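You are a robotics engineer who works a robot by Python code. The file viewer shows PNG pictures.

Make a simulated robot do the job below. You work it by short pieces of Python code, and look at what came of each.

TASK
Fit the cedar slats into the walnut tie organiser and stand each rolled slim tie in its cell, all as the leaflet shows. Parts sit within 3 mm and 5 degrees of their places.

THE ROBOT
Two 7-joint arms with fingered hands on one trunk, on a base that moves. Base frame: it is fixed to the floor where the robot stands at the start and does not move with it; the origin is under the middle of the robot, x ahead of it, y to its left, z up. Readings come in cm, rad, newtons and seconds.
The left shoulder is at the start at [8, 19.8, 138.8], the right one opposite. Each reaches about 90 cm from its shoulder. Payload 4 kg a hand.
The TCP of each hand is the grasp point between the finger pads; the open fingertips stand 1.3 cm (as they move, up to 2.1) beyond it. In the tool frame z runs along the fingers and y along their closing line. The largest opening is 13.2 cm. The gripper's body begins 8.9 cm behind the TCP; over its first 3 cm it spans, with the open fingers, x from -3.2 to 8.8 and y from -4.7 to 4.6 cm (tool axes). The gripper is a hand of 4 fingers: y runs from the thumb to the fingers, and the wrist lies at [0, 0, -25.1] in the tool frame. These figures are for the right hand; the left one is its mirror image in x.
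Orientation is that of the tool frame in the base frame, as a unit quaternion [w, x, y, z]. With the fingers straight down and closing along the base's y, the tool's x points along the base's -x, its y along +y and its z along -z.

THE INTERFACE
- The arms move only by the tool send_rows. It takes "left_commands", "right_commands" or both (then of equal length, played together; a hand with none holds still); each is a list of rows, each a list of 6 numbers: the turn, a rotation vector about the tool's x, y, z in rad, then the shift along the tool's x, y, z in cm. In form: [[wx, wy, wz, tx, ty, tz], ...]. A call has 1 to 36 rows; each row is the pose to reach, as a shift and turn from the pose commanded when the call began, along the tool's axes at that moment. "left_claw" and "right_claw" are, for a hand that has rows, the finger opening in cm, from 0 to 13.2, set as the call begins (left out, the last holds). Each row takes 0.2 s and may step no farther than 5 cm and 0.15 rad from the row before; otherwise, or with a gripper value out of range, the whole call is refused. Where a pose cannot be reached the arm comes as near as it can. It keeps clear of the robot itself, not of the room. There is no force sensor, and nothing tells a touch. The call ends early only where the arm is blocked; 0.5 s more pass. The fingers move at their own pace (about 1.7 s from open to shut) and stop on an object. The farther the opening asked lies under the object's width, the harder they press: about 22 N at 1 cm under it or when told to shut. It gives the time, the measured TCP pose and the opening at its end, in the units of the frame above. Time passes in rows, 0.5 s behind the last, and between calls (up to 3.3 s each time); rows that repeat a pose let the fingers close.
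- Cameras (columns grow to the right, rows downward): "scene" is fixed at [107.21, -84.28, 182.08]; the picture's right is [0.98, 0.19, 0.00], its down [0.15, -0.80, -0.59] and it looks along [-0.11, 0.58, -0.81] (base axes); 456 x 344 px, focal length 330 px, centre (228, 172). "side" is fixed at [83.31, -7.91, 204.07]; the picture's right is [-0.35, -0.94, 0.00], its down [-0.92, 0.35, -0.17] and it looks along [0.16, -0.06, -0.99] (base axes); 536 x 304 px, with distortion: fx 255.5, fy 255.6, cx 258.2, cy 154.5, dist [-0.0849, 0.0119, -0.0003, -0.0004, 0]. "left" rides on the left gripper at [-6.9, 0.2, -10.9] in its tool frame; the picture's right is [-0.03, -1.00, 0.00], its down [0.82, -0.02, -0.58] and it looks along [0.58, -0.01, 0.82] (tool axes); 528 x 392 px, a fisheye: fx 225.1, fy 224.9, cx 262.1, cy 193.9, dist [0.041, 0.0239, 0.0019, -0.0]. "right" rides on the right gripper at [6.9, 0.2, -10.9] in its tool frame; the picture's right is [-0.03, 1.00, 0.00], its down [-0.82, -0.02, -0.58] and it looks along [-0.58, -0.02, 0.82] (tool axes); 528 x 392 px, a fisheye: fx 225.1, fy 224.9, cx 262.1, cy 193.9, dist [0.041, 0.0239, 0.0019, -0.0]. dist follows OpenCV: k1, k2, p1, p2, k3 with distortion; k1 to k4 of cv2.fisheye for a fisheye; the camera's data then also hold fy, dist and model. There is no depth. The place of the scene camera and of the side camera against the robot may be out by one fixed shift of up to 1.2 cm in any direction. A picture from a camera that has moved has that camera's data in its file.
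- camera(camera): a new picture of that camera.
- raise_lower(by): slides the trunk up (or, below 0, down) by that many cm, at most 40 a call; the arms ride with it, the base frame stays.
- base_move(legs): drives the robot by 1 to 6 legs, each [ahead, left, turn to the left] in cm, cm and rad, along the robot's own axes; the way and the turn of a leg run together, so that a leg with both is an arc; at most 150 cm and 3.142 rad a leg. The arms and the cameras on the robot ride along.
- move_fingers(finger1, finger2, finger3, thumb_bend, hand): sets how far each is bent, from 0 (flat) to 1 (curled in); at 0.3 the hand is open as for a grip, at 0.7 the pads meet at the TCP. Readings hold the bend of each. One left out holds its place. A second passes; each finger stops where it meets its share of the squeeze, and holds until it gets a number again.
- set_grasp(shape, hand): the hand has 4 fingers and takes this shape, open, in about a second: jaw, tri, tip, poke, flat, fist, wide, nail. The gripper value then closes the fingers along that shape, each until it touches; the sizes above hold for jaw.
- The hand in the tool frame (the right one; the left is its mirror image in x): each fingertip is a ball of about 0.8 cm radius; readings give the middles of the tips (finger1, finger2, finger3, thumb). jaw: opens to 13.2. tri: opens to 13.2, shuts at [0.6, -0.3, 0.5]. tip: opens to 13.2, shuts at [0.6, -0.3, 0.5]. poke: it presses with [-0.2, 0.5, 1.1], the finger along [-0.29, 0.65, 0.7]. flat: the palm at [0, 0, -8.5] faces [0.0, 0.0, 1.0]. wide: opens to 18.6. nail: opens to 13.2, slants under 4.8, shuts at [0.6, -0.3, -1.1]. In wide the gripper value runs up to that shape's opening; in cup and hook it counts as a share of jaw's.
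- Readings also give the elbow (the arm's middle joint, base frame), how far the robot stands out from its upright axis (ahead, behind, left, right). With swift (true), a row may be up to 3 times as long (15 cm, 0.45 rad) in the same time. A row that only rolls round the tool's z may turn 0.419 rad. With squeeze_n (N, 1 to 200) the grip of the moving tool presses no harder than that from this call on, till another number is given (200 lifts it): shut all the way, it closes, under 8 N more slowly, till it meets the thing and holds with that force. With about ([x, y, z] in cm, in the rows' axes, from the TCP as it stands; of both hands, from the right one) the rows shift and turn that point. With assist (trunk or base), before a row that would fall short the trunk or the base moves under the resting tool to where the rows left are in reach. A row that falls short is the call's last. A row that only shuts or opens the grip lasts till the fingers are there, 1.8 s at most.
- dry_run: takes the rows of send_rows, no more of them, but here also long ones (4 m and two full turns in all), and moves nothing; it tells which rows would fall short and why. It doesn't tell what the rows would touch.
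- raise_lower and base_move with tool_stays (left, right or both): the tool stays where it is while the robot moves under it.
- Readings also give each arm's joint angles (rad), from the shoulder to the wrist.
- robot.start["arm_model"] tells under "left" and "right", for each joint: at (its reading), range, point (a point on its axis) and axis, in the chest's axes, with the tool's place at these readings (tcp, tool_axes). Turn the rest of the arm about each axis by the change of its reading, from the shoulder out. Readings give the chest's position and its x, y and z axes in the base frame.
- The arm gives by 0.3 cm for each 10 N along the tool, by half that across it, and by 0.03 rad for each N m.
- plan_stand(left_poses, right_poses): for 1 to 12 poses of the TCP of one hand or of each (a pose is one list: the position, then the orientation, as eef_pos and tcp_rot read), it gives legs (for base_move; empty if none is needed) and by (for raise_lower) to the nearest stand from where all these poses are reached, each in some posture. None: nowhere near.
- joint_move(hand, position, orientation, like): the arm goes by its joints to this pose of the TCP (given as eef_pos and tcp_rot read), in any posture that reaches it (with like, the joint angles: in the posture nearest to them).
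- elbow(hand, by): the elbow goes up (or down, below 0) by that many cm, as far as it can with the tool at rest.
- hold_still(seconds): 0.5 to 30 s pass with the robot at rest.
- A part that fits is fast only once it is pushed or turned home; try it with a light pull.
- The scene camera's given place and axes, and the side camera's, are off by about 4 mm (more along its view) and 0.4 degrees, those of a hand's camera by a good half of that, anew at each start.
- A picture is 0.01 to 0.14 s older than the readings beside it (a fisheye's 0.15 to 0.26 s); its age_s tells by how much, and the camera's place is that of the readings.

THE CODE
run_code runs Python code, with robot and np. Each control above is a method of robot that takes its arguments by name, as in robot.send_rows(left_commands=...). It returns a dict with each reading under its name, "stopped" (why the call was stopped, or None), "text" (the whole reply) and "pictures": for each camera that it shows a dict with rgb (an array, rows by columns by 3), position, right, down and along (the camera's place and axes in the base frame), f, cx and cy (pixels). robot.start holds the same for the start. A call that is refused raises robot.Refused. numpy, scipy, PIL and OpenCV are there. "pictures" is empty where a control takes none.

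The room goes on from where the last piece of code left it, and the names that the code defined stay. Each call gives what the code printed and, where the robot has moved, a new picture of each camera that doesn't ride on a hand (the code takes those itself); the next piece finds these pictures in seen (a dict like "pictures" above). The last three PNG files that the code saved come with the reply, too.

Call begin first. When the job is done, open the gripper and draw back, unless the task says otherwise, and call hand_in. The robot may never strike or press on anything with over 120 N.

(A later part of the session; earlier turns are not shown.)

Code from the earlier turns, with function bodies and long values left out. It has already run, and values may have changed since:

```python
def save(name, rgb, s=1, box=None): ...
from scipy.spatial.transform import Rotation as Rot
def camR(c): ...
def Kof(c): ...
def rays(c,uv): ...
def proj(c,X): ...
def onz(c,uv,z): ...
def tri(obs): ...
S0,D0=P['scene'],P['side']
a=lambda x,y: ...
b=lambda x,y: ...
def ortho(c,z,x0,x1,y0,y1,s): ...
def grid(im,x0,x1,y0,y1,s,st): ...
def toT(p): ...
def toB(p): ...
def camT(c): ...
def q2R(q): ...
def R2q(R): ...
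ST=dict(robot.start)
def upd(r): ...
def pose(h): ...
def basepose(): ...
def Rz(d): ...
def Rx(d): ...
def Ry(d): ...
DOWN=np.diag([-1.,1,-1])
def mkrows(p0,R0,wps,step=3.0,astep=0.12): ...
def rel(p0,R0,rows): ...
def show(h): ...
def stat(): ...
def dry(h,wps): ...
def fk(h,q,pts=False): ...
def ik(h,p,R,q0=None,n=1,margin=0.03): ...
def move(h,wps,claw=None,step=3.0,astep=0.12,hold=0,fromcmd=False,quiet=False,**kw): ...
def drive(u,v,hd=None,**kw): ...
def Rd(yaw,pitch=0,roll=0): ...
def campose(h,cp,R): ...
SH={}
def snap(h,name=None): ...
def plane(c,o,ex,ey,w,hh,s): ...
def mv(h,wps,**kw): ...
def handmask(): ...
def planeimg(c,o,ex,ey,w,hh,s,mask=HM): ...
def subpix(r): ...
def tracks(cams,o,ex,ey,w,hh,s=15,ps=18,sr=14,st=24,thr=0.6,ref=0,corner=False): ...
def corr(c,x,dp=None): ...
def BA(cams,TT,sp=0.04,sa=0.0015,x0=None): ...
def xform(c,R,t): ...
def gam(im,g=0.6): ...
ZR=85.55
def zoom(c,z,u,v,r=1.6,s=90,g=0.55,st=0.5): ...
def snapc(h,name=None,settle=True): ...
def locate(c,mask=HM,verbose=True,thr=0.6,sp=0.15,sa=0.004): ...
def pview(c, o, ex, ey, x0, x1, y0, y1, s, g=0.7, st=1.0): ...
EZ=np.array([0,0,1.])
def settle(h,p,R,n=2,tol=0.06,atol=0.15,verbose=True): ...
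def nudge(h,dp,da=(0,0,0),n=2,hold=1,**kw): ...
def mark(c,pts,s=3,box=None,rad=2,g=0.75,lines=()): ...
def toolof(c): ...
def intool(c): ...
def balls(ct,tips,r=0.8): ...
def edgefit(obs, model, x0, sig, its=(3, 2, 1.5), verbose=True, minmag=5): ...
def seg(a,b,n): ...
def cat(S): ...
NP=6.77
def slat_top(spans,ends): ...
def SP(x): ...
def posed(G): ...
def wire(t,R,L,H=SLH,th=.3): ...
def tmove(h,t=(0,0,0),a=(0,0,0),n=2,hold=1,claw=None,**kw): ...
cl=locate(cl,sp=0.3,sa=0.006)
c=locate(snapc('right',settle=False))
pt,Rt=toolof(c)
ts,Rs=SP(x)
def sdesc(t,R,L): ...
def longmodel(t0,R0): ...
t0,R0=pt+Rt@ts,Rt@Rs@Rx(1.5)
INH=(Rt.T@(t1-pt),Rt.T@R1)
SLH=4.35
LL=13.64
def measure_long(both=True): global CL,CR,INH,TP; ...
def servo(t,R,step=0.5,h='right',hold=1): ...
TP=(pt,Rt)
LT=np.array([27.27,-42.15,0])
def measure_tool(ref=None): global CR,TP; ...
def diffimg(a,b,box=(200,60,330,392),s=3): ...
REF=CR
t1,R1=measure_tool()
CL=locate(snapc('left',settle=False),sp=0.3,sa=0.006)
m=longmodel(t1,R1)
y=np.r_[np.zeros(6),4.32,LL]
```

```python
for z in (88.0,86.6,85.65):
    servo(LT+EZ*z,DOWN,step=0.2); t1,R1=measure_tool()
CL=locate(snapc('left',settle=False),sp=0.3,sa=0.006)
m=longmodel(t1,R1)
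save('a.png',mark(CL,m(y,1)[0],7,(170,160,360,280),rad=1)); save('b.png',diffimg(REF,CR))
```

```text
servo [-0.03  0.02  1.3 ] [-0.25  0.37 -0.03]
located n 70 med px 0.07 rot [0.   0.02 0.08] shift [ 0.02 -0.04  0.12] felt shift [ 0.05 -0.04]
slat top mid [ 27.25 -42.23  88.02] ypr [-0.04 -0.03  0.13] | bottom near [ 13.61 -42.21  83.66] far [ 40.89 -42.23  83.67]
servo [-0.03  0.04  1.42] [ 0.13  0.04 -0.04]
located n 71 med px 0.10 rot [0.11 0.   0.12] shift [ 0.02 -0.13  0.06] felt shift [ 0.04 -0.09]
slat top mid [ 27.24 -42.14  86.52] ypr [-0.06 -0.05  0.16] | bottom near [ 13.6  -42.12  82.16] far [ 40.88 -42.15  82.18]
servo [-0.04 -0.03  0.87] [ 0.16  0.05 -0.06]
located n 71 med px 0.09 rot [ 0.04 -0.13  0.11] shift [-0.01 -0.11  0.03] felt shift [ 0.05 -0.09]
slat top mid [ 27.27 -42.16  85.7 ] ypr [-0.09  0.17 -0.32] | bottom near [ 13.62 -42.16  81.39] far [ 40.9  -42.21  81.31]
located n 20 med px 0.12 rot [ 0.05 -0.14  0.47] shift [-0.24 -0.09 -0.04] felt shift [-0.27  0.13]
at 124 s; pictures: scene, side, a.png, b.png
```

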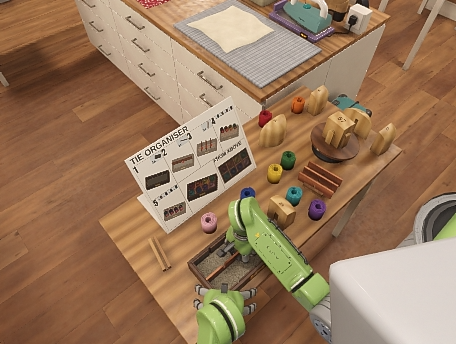

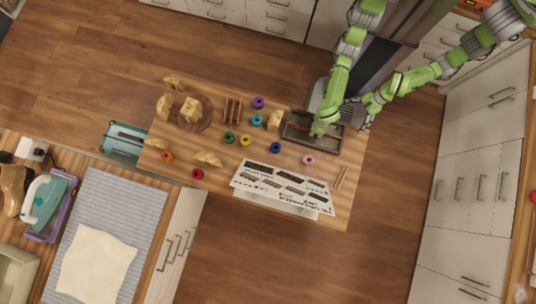

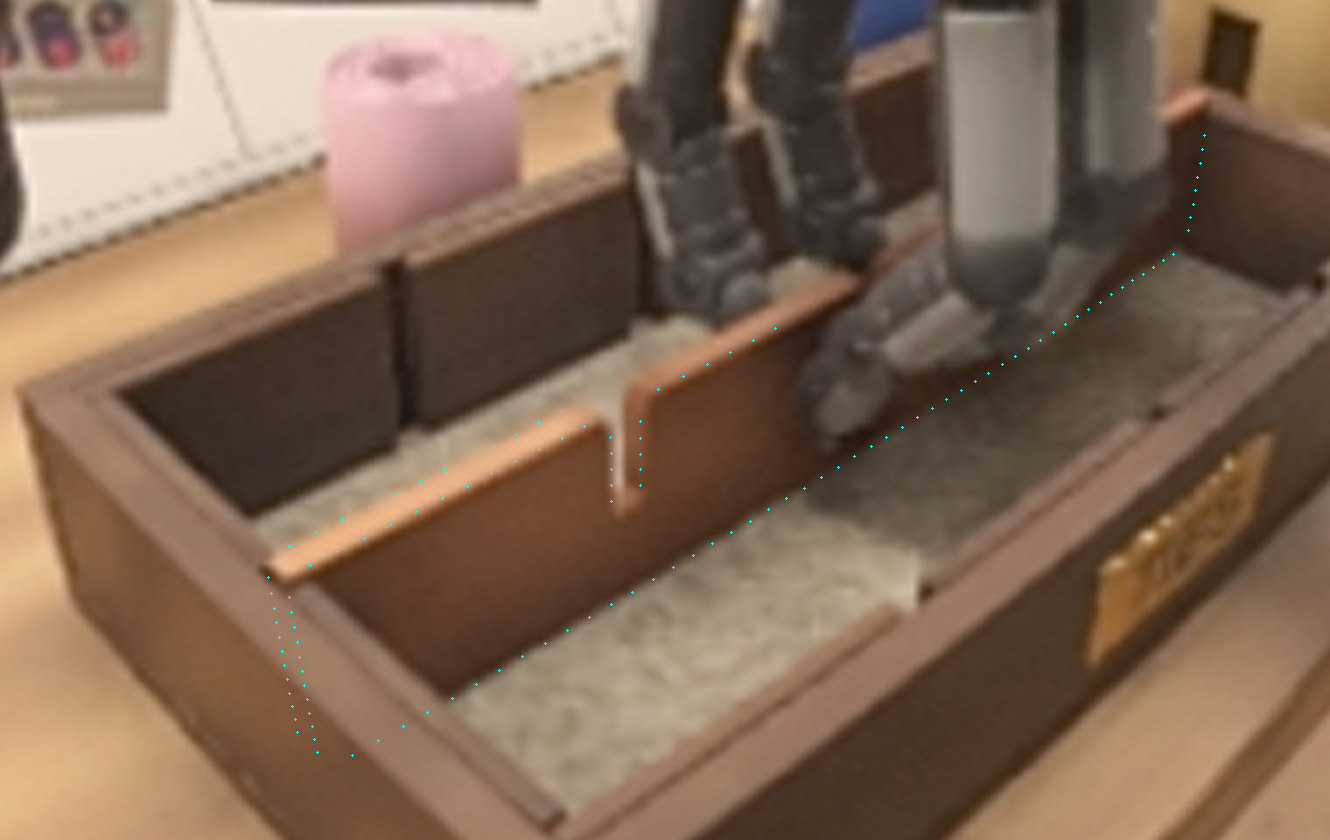

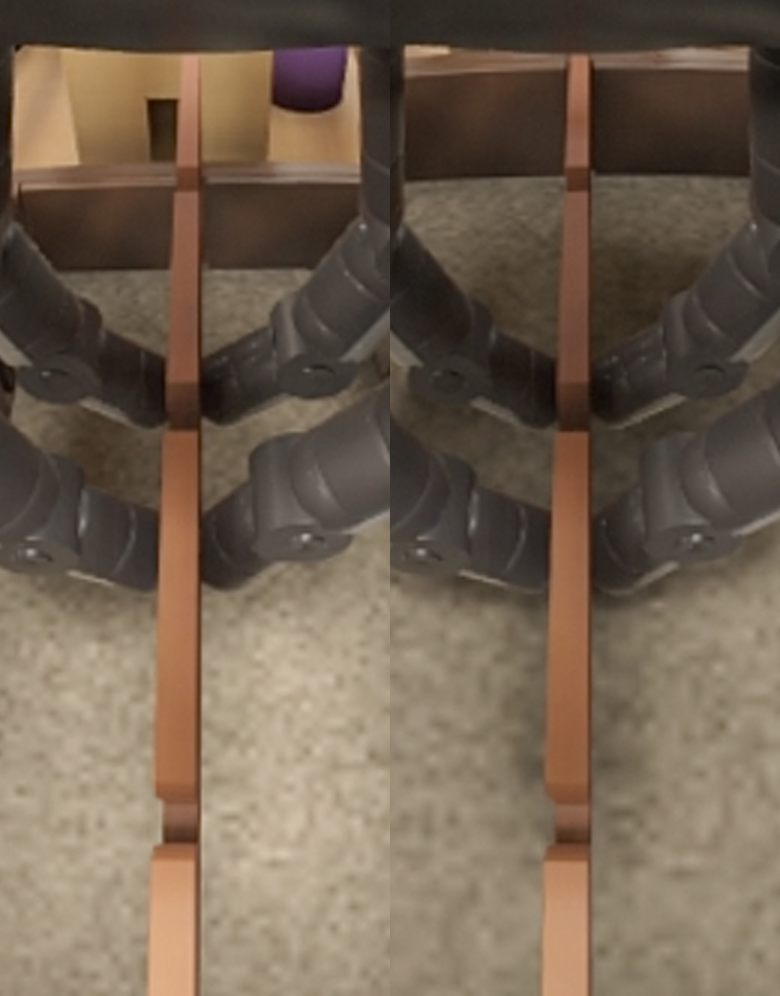

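```python
tmove('right',(0,0,0.2),n=2); measure_tool()
tmove('right',n=1,hold=4,claw=2.4); print(ST['right_opening'])
tmove('right',(0,0,-6),n=8)
CR=locate(snapc('right')); CL=locate(snapc('left',settle=False),sp=0.3,sa=0.006)
t0=LT+EZ*ZR
ct=CR; GL2=slat_top([(-13,-7.6),(-6,-.9),(.9,6),(7.6,11)],[-LL])
def m2(x,i):
    t=t0+x[:3]; R=Rot.from_rotvec(np.radians(x[3:6])).as_matrix()@DOWN
    g=GL2 if i==0 else cat([seg([7.7,.3,0],[12.6,.3,0],12),seg([7.7,-.3,0],[12.6,-.3,0],12),seg([-6,-.3,0],[-1,-.3,0],10),seg([1,-.3,0],[6,-.3,0],10),seg([-12.6,-.3,0],[-7.7,-.3,0],10),seg([NP+.35,-.3,.5],[NP+.35,-.3,1.9],5),seg([NP-.35,-.3,.5],[NP-.35,-.3,1.9],5)])
    return g[0]@R.T+t,g[1]@R.T
y2=edgefit([CR,CL],m2,np.zeros(6),np.array([.2,.2,.2,.3,1,1]),its=(1.5,1,.8))
save('a.png',mark(CL,m2(y2,1)[0],7,(170,160,360,280),rad=1)); save('b.png',mark(CR,[],2.5))
```

```text
located n 70 med px 0.10 rot [-0.    0.02  0.08] shift [ 0.04 -0.05  0.11] felt shift [ 0.07 -0.05]
slat top mid [ 27.26 -42.09  85.53] ypr [-0.16  0.14 -0.33] | bottom near [ 13.61 -42.07  81.22] far [ 40.89 -42.15  81.15]
2.4
located n 96 med px 0.06 rot [ 0.04 -0.01 -0.03] shift [ 0.02 -0.07  0.05] felt shift [ 0.03 -0.06]
located n 17 med px 0.08 rot [ 0.01 -0.06  0.5 ] shift [-0.22 -0.1   0.02] felt shift [-0.29  0.11]
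  fit n 166 med px 0.08 x [0.195, 0.05, 0.004, 0.059, 0.194, 0.065]
at 130 s; pictures: scene, side, a.png, b.png
```

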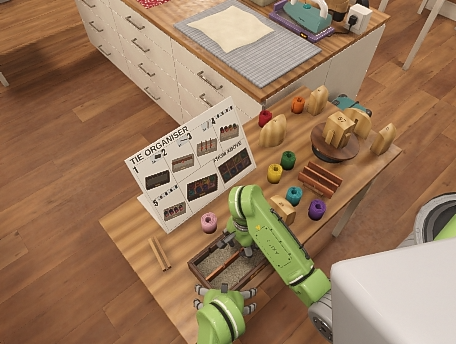

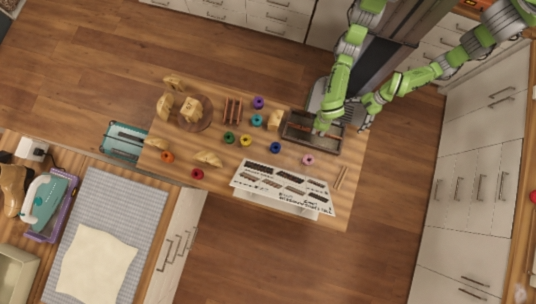

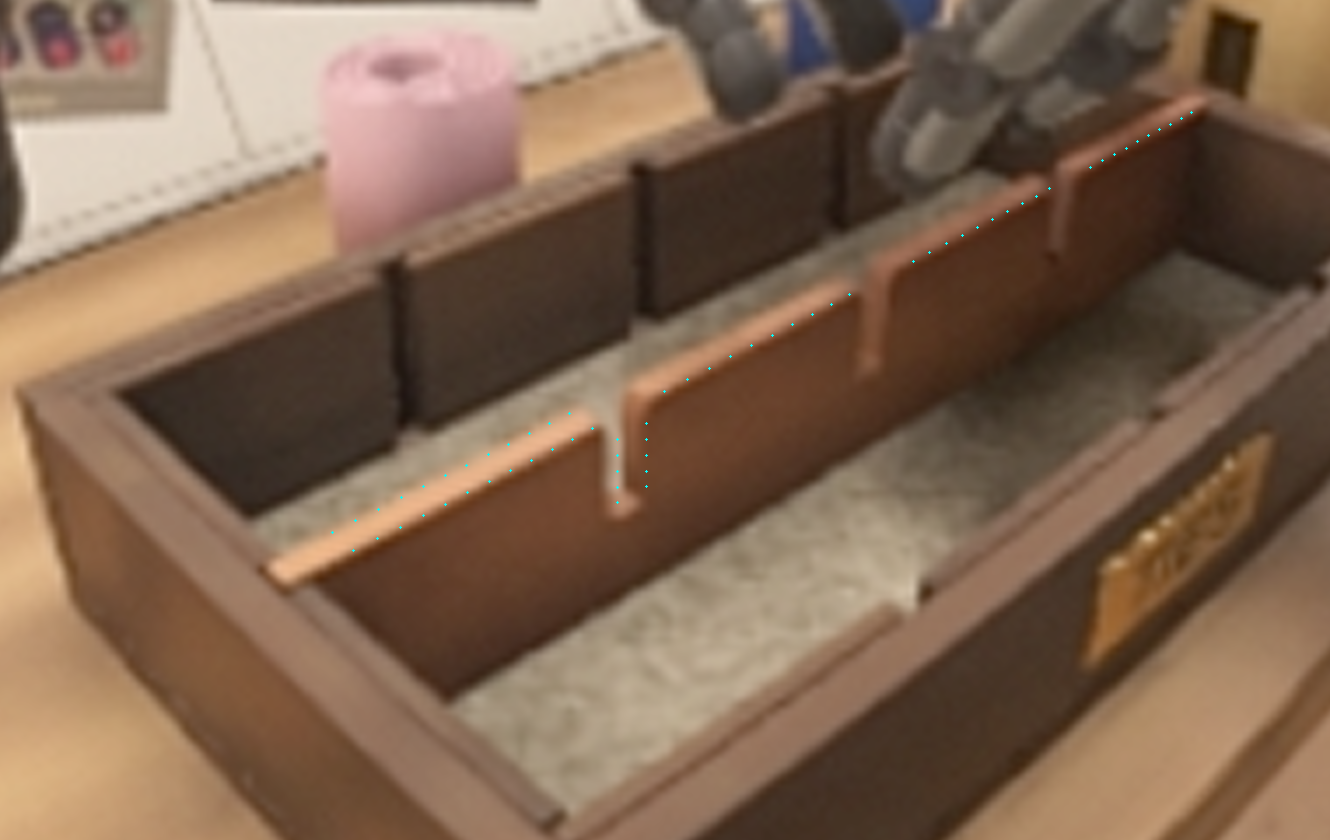

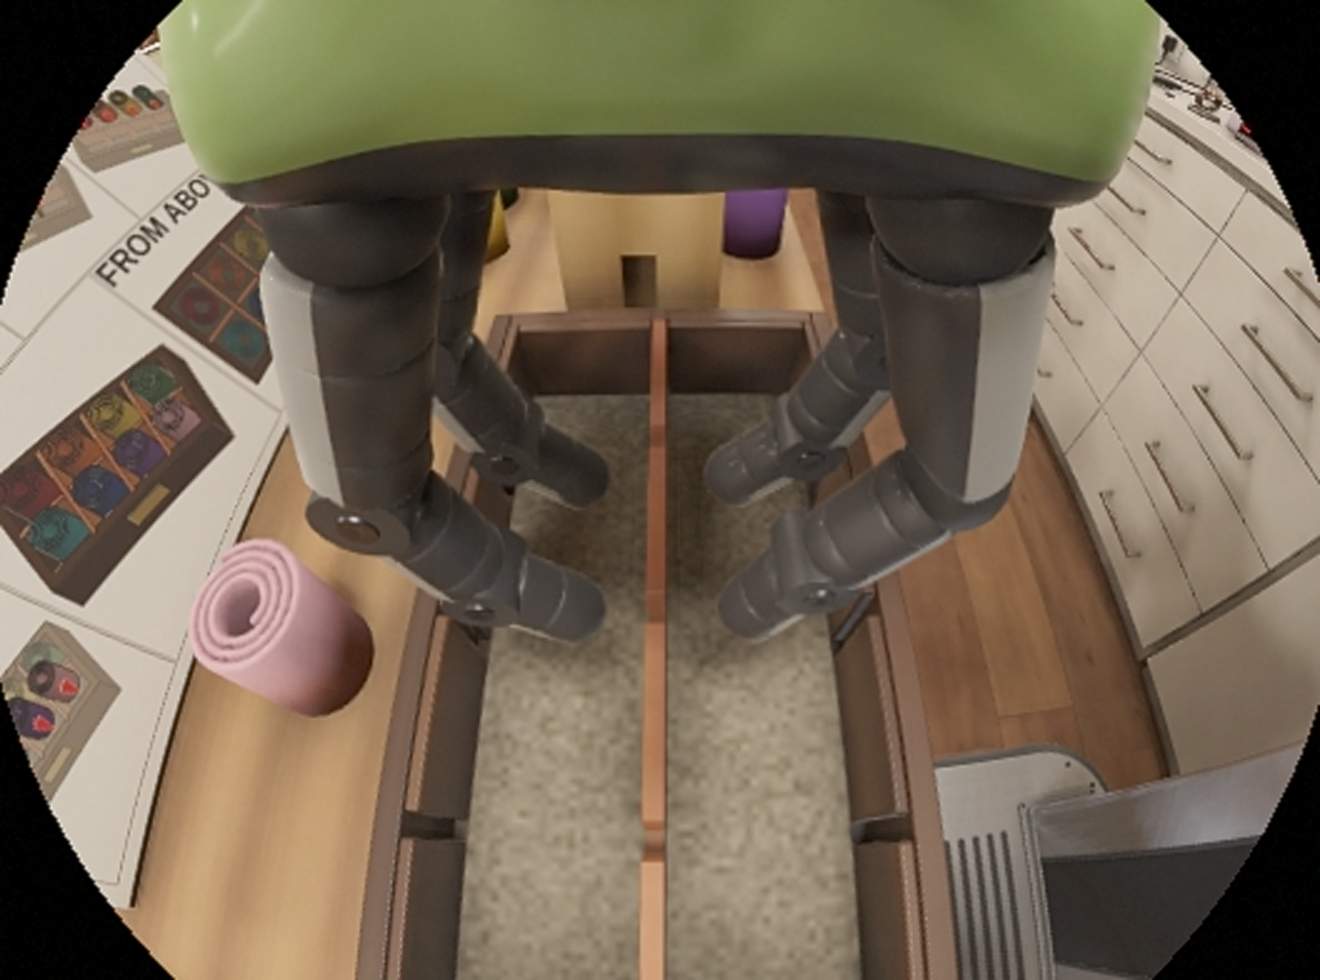

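```python
mv('left',[(np.array([4,-54,98]),Rd(205,-10)),(np.array([-18,-44,99]),Rd(180))])
mv('right',[(np.array([27,-42,99]),Rd(0)),(np.array([27,-42,100]),Rd(90))],claw=13.2)
drive(33,-86,90); stat()
vs=[('c1',[64,-42,97],Rd(90,-8)),('c2',[60,-38,97],Rd(30,-5)),('c3',[58,-36,96],Rd(0,-5))]
for nm,p,R in vs:
    mv('right',(np.array(p,float),R)); snapc('right',nm)
save('a.png',SH['c1']['rgb'][::-1,::-1],2.5); save('b.png',SH['c2']['rgb'][::-1,::-1],2.5); save('c.png',SH['c3']['rgb'][::-1,::-1],2.5)
```

```text
left at [-17.76 -44.12  99.01] err [ 0.24 -0.12  0.01] aerr [-0.05  0.15  0.06] open 13.16
right at [ 27.11 -42.16  99.8 ] err [ 0.11 -0.16 -0.2 ] aerr [-0.29  0.14  0.25] open 13.01
base [ 32.62 -86.  ] 89.74 t 140.0
left p [  8.44 -45.44  99.33] ypr [179.91   0.1    0.05] open 13.16 q [ 0.13 -0.52  1.04  1.45  2.08  2.59 -1.19] t 140.0
right p [ 53.36 -43.39 100.24] ypr [89.78 -0.11  0.04] open 13.01 q [ 0.03 -0.53  1.2   1.26  2.16  2.5   0.55] t 140.0
base [ 32.62 -86.  ] 89.74 out [48.8, 27.5, 33.9, 28.7] chest z 143.24
right at [ 64.16 -42.04  96.85] err [ 0.16 -0.04 -0.15] aerr [ 0.13  0.34 -0.1 ] open 13.01
right at [ 60.2  -37.91  96.82] err [ 0.2   0.09 -0.18] aerr [-0.12 -0.42  0.09] open 13.01
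right at [ 57.87 -36.07  96.13] err [-0.13 -0.07  0.13] aerr [-0.2   0.33 -0.14] open 13.01
at 147 s; pictures: scene, side, a.png, b.png, c.png
```

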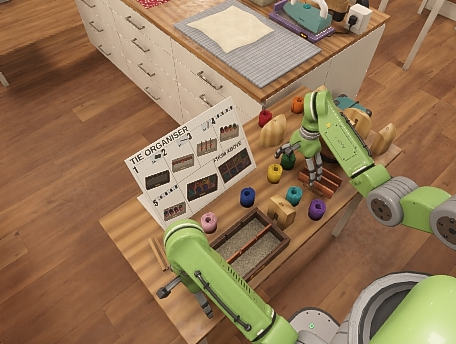

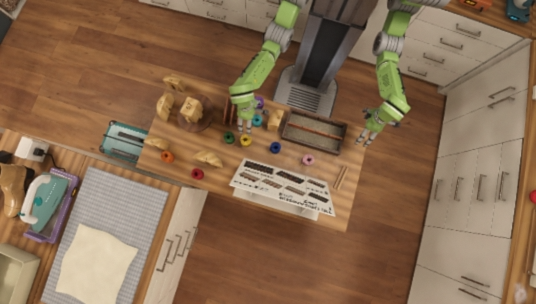

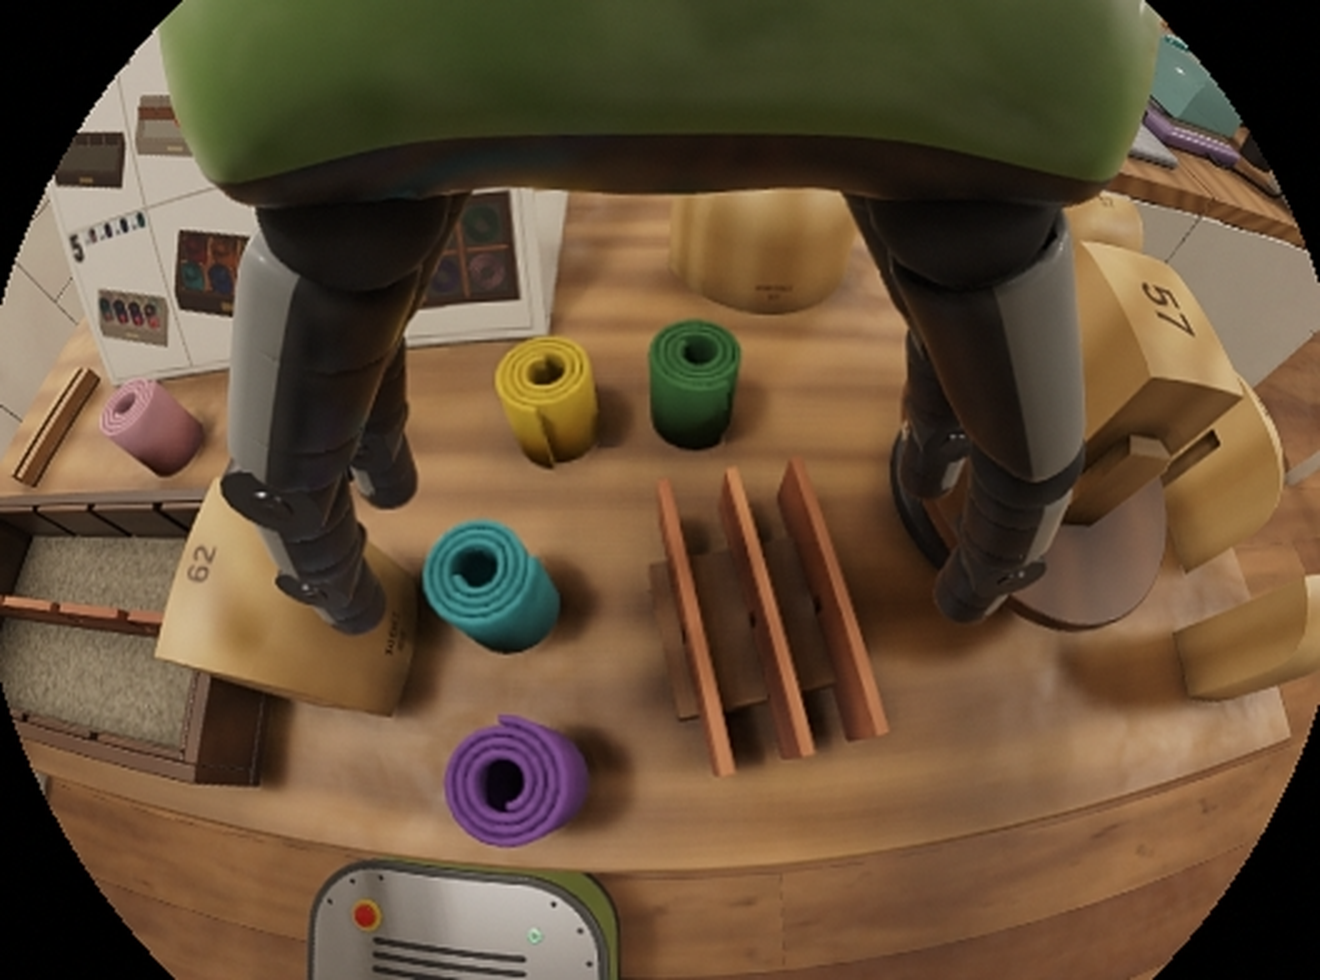

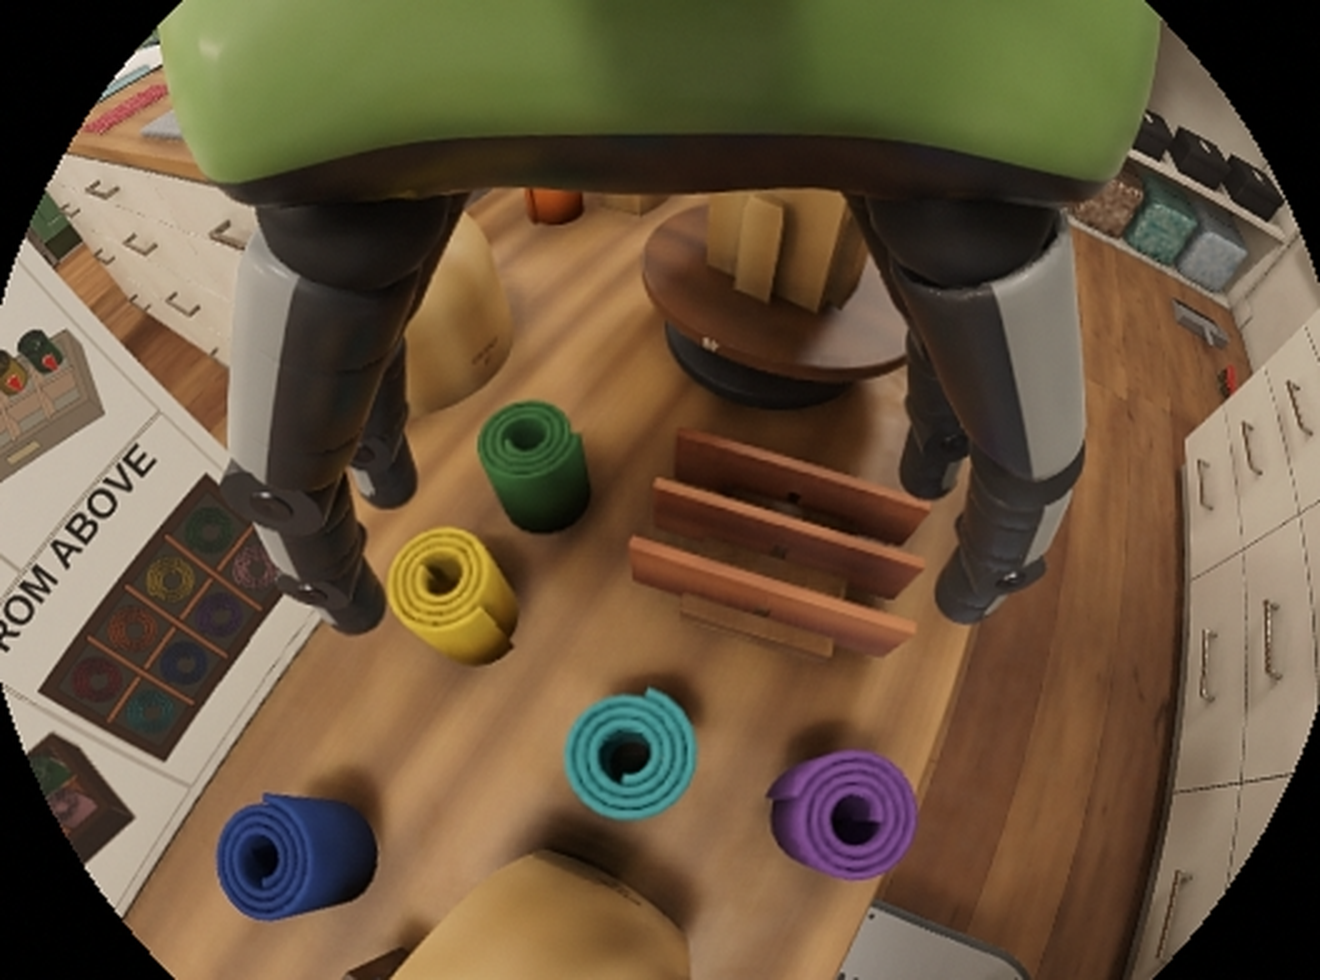

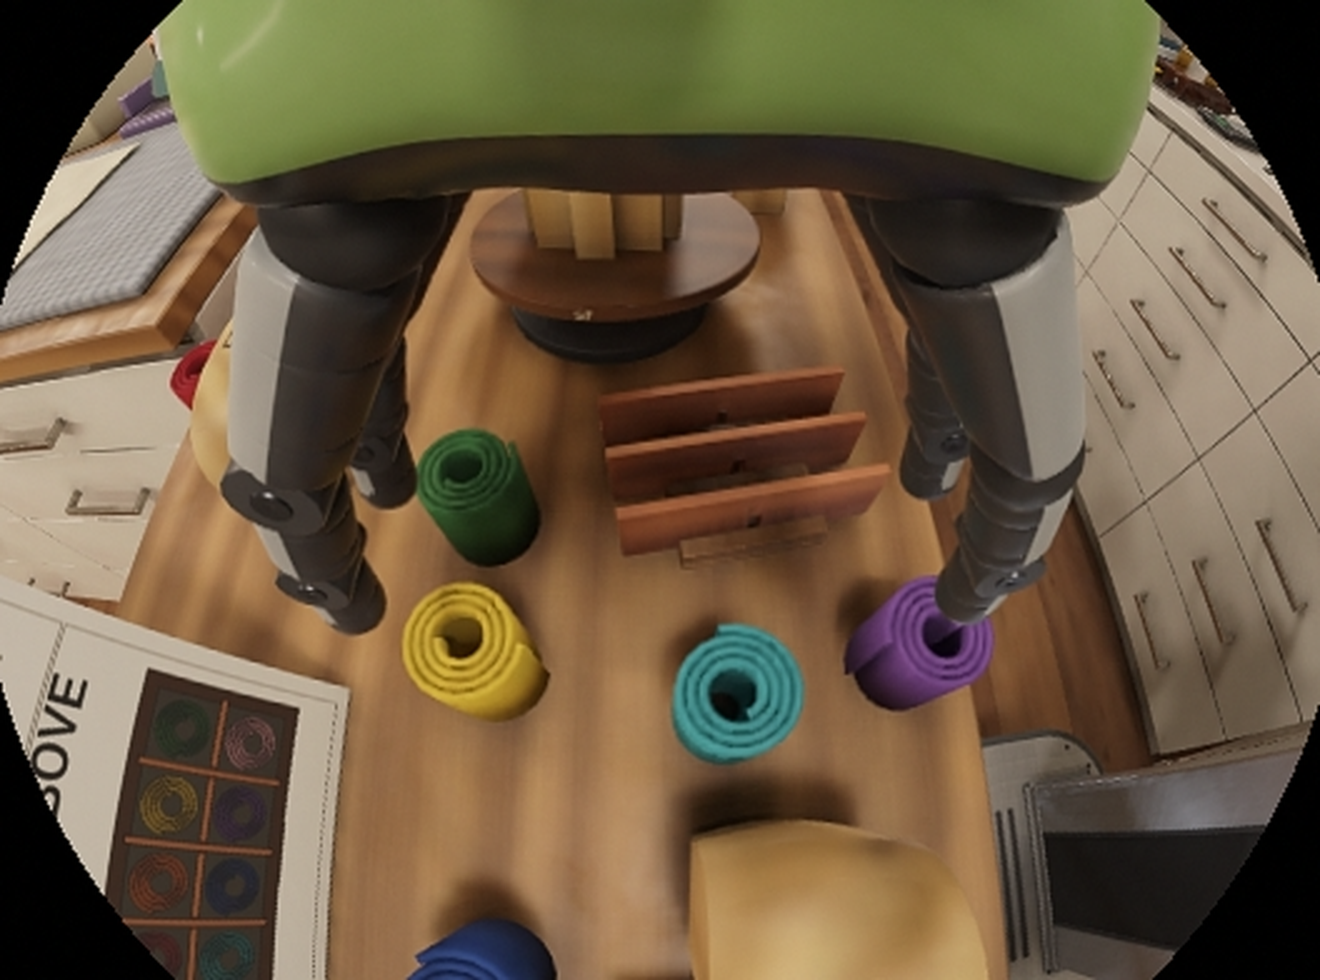

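```python
f=lambda x,y,s=2.5:(527-((x+.5)/s-.5),391-((y+.5)/s-.5))
c1,c2,c3=SH['c1'],SH['c2'],SH['c3']
E={}
for k,(p1,p2,p3) in dict(a0=((725,773),(914,628),(889,470)),a1=((663,480),(632,541),(618,513)),b0=((807,755),(922,562),(865,417)),b1=((730,468),(656,483),(606,453)),c0=((880,733),(929,508),(843,373)),c1=((796,461),(679,433),(600,400))).items():
    E[k],e=tri([(c1,f(*p1)),(c2,f(*p2)),(c3,f(*p3))]); print(k,E[k],np.round(e,2))
for k in'abc':
    v=E[k+'1']-E[k+'0']; print(k,(E[k+'1']+E[k+'0'])/2,np.linalg.norm(v),np.degrees(np.arctan2(v[1],v[0])))
B=(42,84,-54,-22,32); save('a.png',grid(gam(ortho(c1,85,*B),.8),*B,2))
print('hat piece top',tri([(S0,a(728,512)),(D0,b(790,315))]))
print(tri([(c1,f(157,657)),(SH['b6'],(527-(1531-1056),391-(738-392)))]))
```

```text
a0 [ 66.37 -47.8   84.99] [0.03 0.09 0.07]
a1 [ 64.18 -34.33  84.91] [0.03 0.09 0.07]
b0 [ 69.82 -47.26  84.86] [0.03 0.08 0.06]
b1 [ 67.49 -33.71  84.89] [0.04 0.12 0.11]
c0 [ 73.09 -46.73  84.76] [0.06 0.08 0.08]
c1 [ 70.91 -33.24  84.75] [0.03 0.09 0.12]
a [ 65.27 -41.07  84.95] 13.653592303359114 99.2531997049887
b [ 68.66 -40.49  84.88] 13.754619604267493 99.74474841568029
c [ 72.   -39.98  84.76] 13.658925843247996 99.17079717976787
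hat piece top (array([111.02, -28.1 ,  93.3 ]), [0.698139693048925, 0.6981396930489447])
(array([ 46.28, -44.86,  93.13]), [0.4430259915582412, 0.4430259915582275])
at 147 s; pictures: a.png
```

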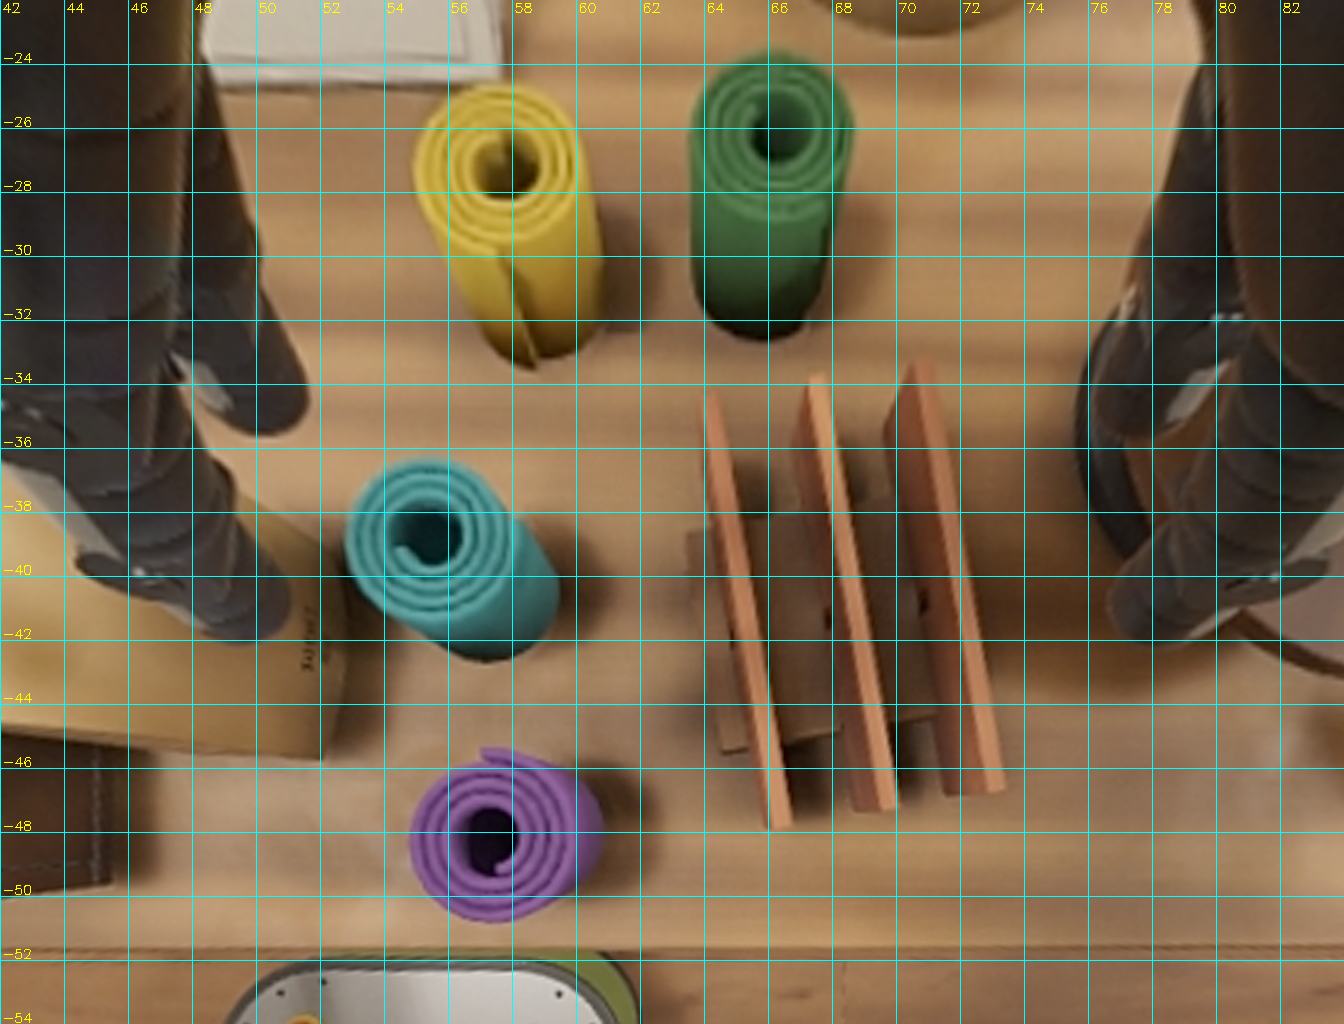

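```python
def onx(ct,uv,x):
    d=rays(ct,uv)[0]; return ct['position']+d*(x-ct['position'][0])/d[0]
ct=intool(SH['g2']); g=lambda x,y:(527-(130+(x+.5)/3-.5),391-(50+(y+.5)/3-.5))
for nm,px,xx in(('near L dip',(240,583),2.6),('near L pip',(90,483),2.8),('near R dip',(515,570),2.6),('far L dip',(262,405),-1.0),('far R dip',(530,403),-1.0)):
    print('shut',nm,onx(ct,g(*px),xx))
ct=intool(SH['g1']); g=lambda x,y:f(x,y,3)
for nm,px,xx in(('near L dip',(562,730),2.6),('near L pip',(412,625),2.8),('near R dip',(995,715),2.6),('far L dip',(592,555),-1.0),('far R dip',(998,550),-1.0)):
    print('open2.9',nm,onx(ct,g(*px),xx))
# look at the right hand from the left camera, along the tool's x
mv('right',[(np.array([58,-38,100]),Rd(0)),(np.array([30,-42,99]),Rd(0)),(np.array([24,-44,93]),Rd(0))],claw=1.4)
mv('left',[campose('left',[-4,-44,97],Rd(180,-35))])
CL=locate(snapc('left'),sp=0.3,sa=0.006); CR=locate(snapc('right',settle=False)); pt,Rt=toolof(CR); print(pt,ST['right_fingertips'])
save('a.png',pview(CL,pt+Rt@[1.8,0,0],-Rt[:,1],-Rt[:,2],-8,8,-3,10,70))
```

```text
shut near L dip [ 2.6   2.74 -0.94]
shut near L pip [ 2.8   3.93 -4.36]
shut near R dip [ 2.6  -1.68 -1.3 ]
shut far L dip [-1.    2.7  -1.07]
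shut far R dip [-1.   -2.42 -0.99]
open2.9 near L dip [ 2.6   3.89 -1.02]
open2.9 near L pip [ 2.8   4.81 -4.55]
open2.9 near R dip [ 2.6  -3.15 -1.34]
open2.9 far L dip [-1.    3.88 -1.11]
open2.9 far R dip [-1.   -3.96 -1.07]
right at [ 23.86 -43.73  93.07] err [-0.14  0.27  0.07] aerr [-0.15 -0.31 -0.2 ] open 1.37
left at [  7.88 -43.83  91.76] err [-0.02 -0.03 -0.27] aerr [0.04 0.17 0.36] open 13.16
located n 50 med px 0.11 rot [ 0.15 -0.25  0.51] shift [-0.39 -0.13  0.03] felt shift [-0.01  0.21]
located n 99 med px 0.07 rot [0.04 0.01 0.09] shift [ 0.04 -0.07  0.11] felt shift [ 0.07 -0.04]
[ 23.83 -44.02  93.02] [[1.77, 1.42, 0.49], [-1.83, 1.45, 0.47], [-1.79, -1.44, 0.54], [1.89, -1.53, 0.5]]
at 154 s; pictures: scene, side, a.png
```

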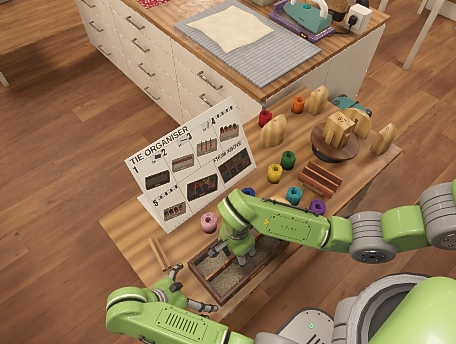

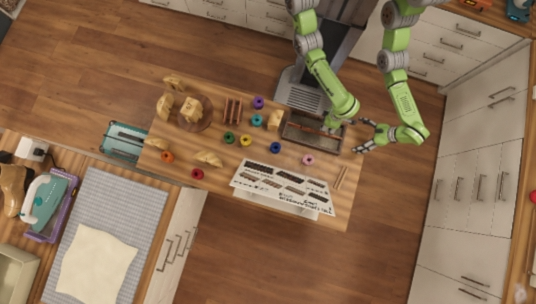

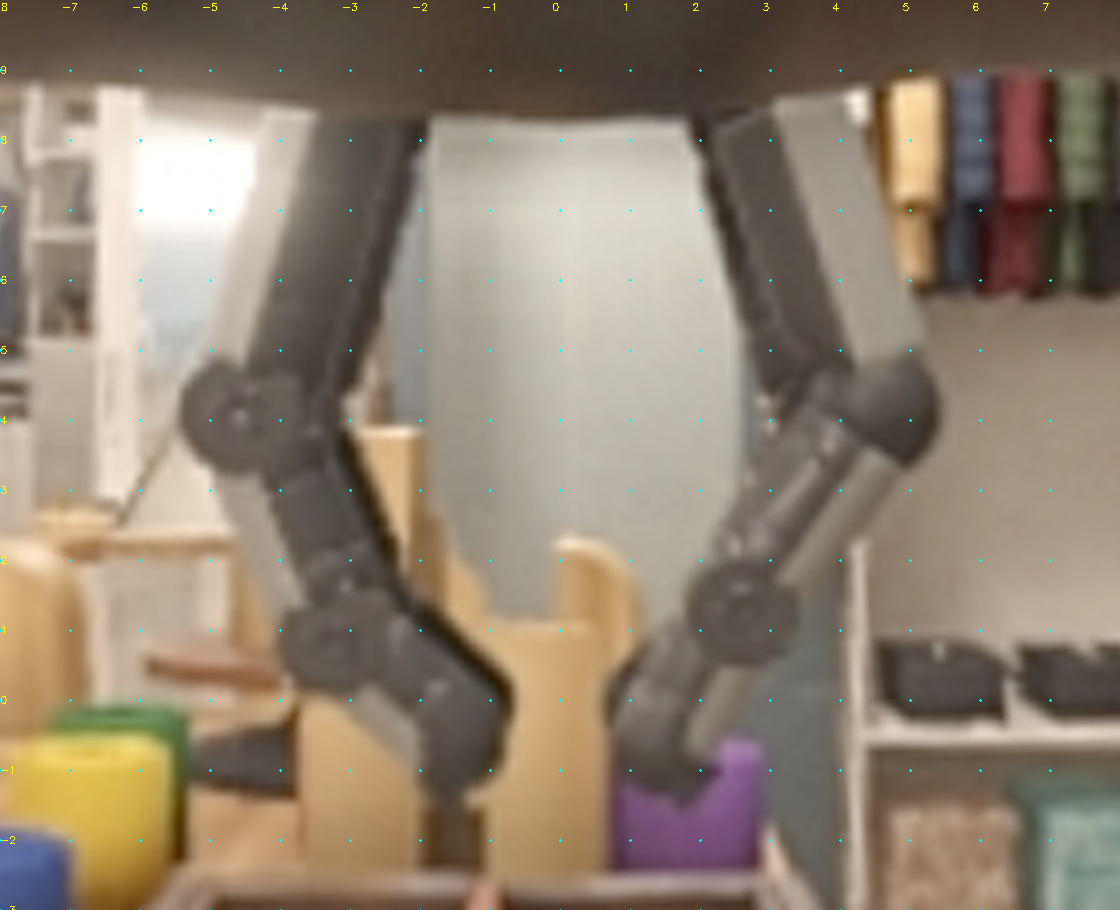

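```python
mv('right',[(np.array([24,-44,99]),Rd(0)),(np.array([40,-42,99]),Rd(60)),(np.array([65.27,-41.07,99]),Rd(99.3)),(np.array([65.27,-41.07,88]),Rd(99.3))],claw=1.1)
w=campose('left',[2,-55,100],Rd(205,-25)); print(w[0]); dry('left',[w]); mv('left',w)
CLN=6.88
GC=slat_top([(-6.3,6.3)],[-CLN,CLN])
c=snapc('right','ca0'); ct=intool(c); pt,Rt=toolof(c); print(pt,ST['right_opening'],ST['right_fingertips'])
x=edgefit([ct],posed(GC),np.r_[Rt.T@(np.array([65.27,-41.07,84.95])-pt),0,0,0],np.array([.3,.3,.1,.01,.3,1]),its=(4,2,1))
print(pt+Rt@x[:3])
save('a.png',mark(ct,posed(GC)(x,0)[0],3,rad=1))
```

```text
right at [ 65.49 -40.96  87.86] err [ 0.22  0.11 -0.14] aerr [ 0.16  0.2  -0.09] open 1.16
[ 11.76 -50.23  93.04]
every row is in reach
left fingertips at the last pose, as now bent (base frame): [[107.7, -65.1, 91.9], [108.4, -61.9, 93.4], [94.0, -58.6, 93.4], [93.3, -61.8, 92.0]]
left at [ 11.75 -50.2   93.31] err [-0.01  0.03  0.27] aerr [-0.26 -0.24 -0.35] open 13.16
[ 65.34 -41.03  87.88] 1.16 [[1.8, 1.33, 0.51], [-1.77, 1.29, 0.45], [-1.82, -1.27, 0.49], [1.88, -1.21, 0.45]]
  fit n 79 med px 0.14 x [0.073, 0.032, 2.853, -0.0, -0.072, -0.566]
[ 65.32 -41.11  85.03]
at 161 s; pictures: scene, side, a.png
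```

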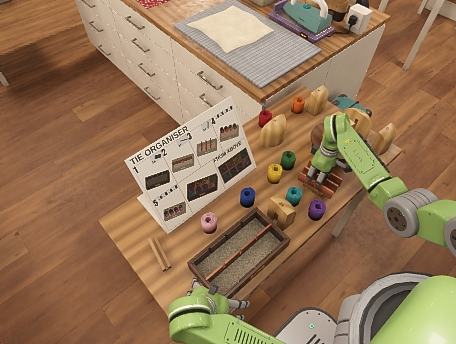

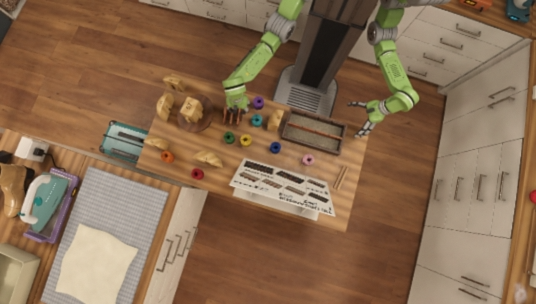

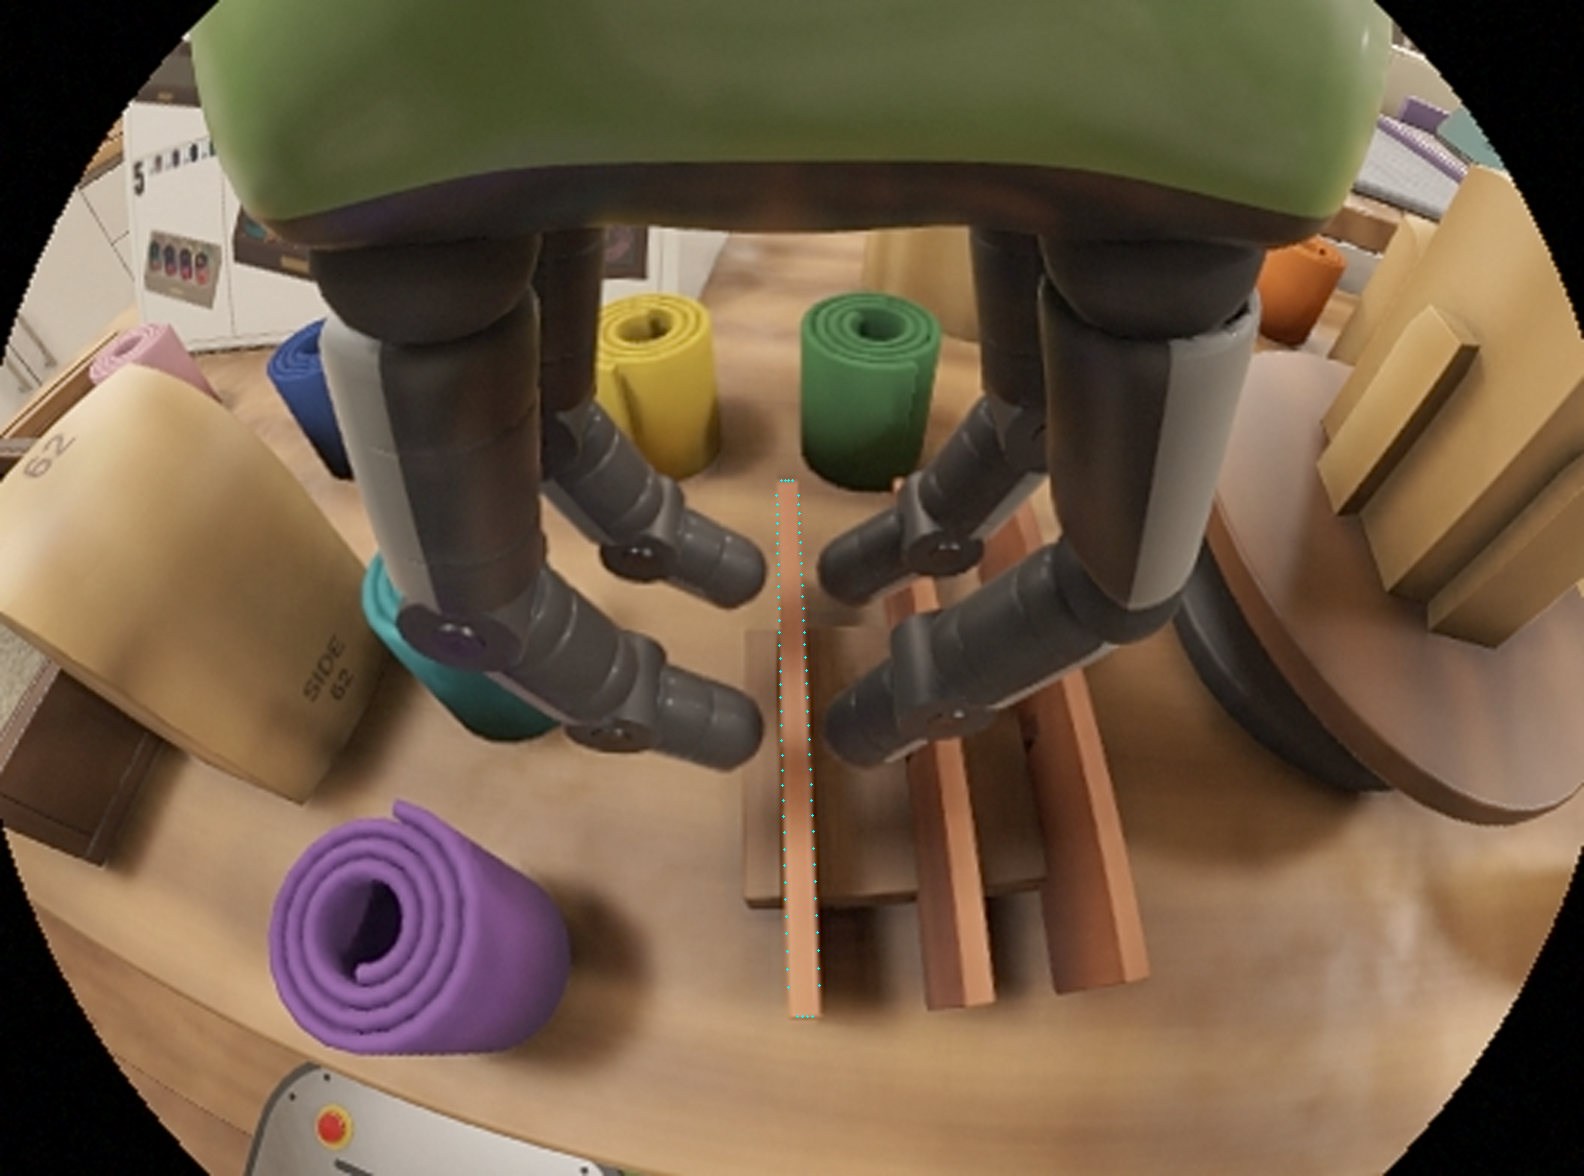

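```python
def fitcross(x0,its=(2,1,.8),sig=(.3,.3,.2,.01,.3,1)):
    c=snapc('right'); ct=intool(c); x=edgefit([ct],posed(GC),np.array(x0,float),np.array(sig),its=its); return x,c
def align(x,goal,step=0.4):
    dt=x[:3]-np.array(goal); return tmove('right',dt,(0,0,x[5]),n=max(2,int(np.ceil(np.linalg.norm(dt)/step))))
align(x,(0,0.02,1.4)); x,c=fitcross([0,0,1.4,0,0,0])
align(x,(0,0.0,-0.12),step=0.25); x,c=fitcross([0,0,-.12,0,0,0]); print(toolof(c)[0])
save('a.png',mark(intool(c),posed(GC)(x,0)[0],3,(130,100,420,370),rad=1))
```

```text
fit n 77 med px 0.09 x [-0.017, 0.022, 1.347, 0.0, -0.171, 0.457]
  fit n 73 med px 0.15 x [-0.447, 0.052, 0.107, -0.0, 0.086, 0.008]
[ 65.35 -41.27  84.98]
at 165 s; pictures: scene, side, a.png
```

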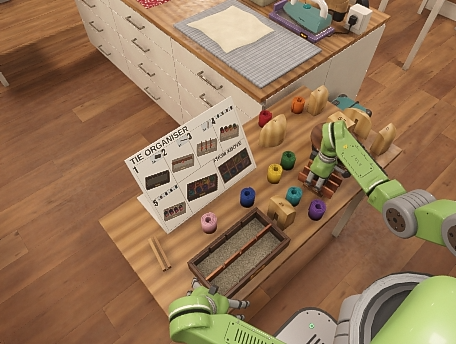

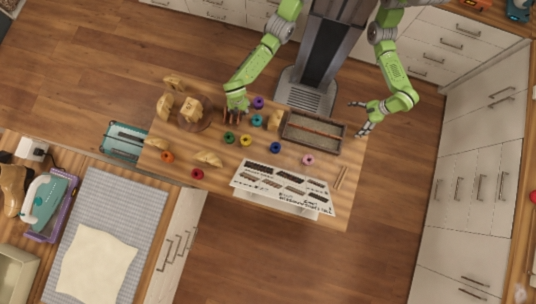

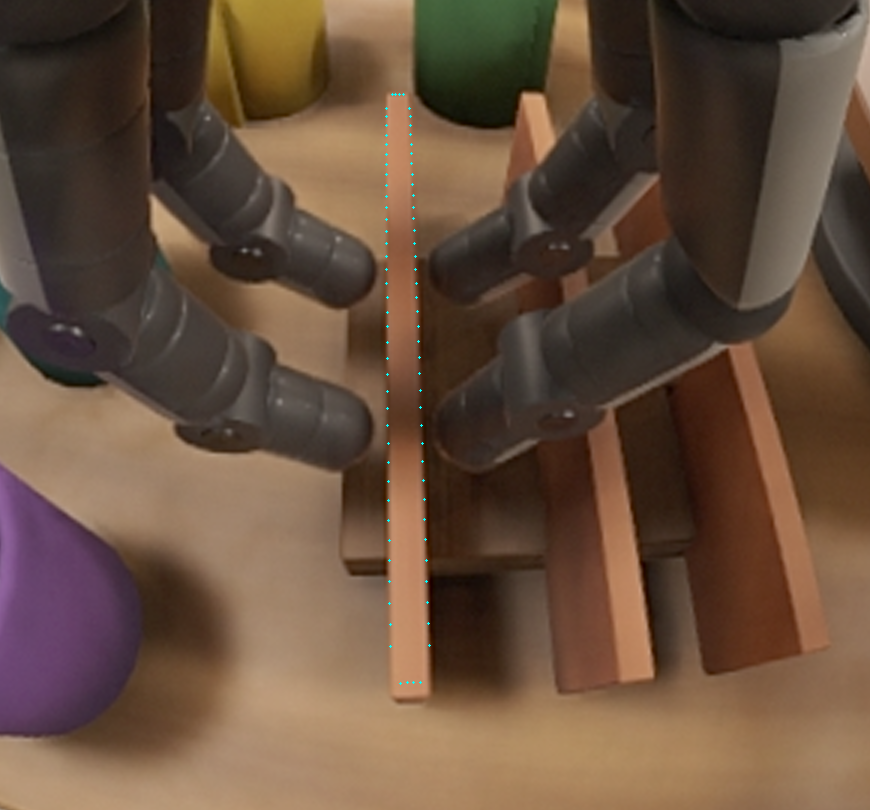

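```python
x=edgefit([intool(c)],posed(GC),np.array([-.15,0.05,-.1,0,0,0]),np.array([.3,.3,.2,.01,.3,1]),its=(3,2,1))
tmove('right',(x[0],0.03,x[2]+0.14),n=2); x,c=fitcross([0,0,-.12,0,0,0],its=(3,2,1)); print(toolof(c)[0])
tmove('right',n=1,hold=4,claw=0,squeeze_n=12); print(ST['right_opening'],ST['right_fingertips'])
x,c1=fitcross([x[0],0.15,x[2],0,0,1],its=(3,2,1))
tmove('right',(0,0,-1.6),n=8); x,c2=fitcross(x,its=(3,2,1))
save('a.png',np.hstack([mark(intool(k),posed(GC)(x,0)[0],3,(180,100,420,370),rad=1) for k in(c1,c2)]))
```

```text
fit n 81 med px 0.13 x [-0.114, 0.054, -0.108, -0.0, -0.3, 0.039]
  fit n 80 med px 0.13 x [-0.001, 0.026, -0.139, -0.0, -0.316, -0.014]
[ 65.3  -41.11  84.83]
0.41 [[1.85, 0.96, 0.44], [-1.76, 0.86, 0.38], [-1.78, -0.8, 0.44], [1.92, -0.83, 0.39]]
  fit n 80 med px 0.13 x [-0.095, 0.089, -0.085, 0.0, -1.586, 0.532]
  fit n 76 med px 0.13 x [-0.102, 0.086, -0.076, 0.0, -1.748, 0.591]
at 171 s; pictures: scene, side, a.png
```

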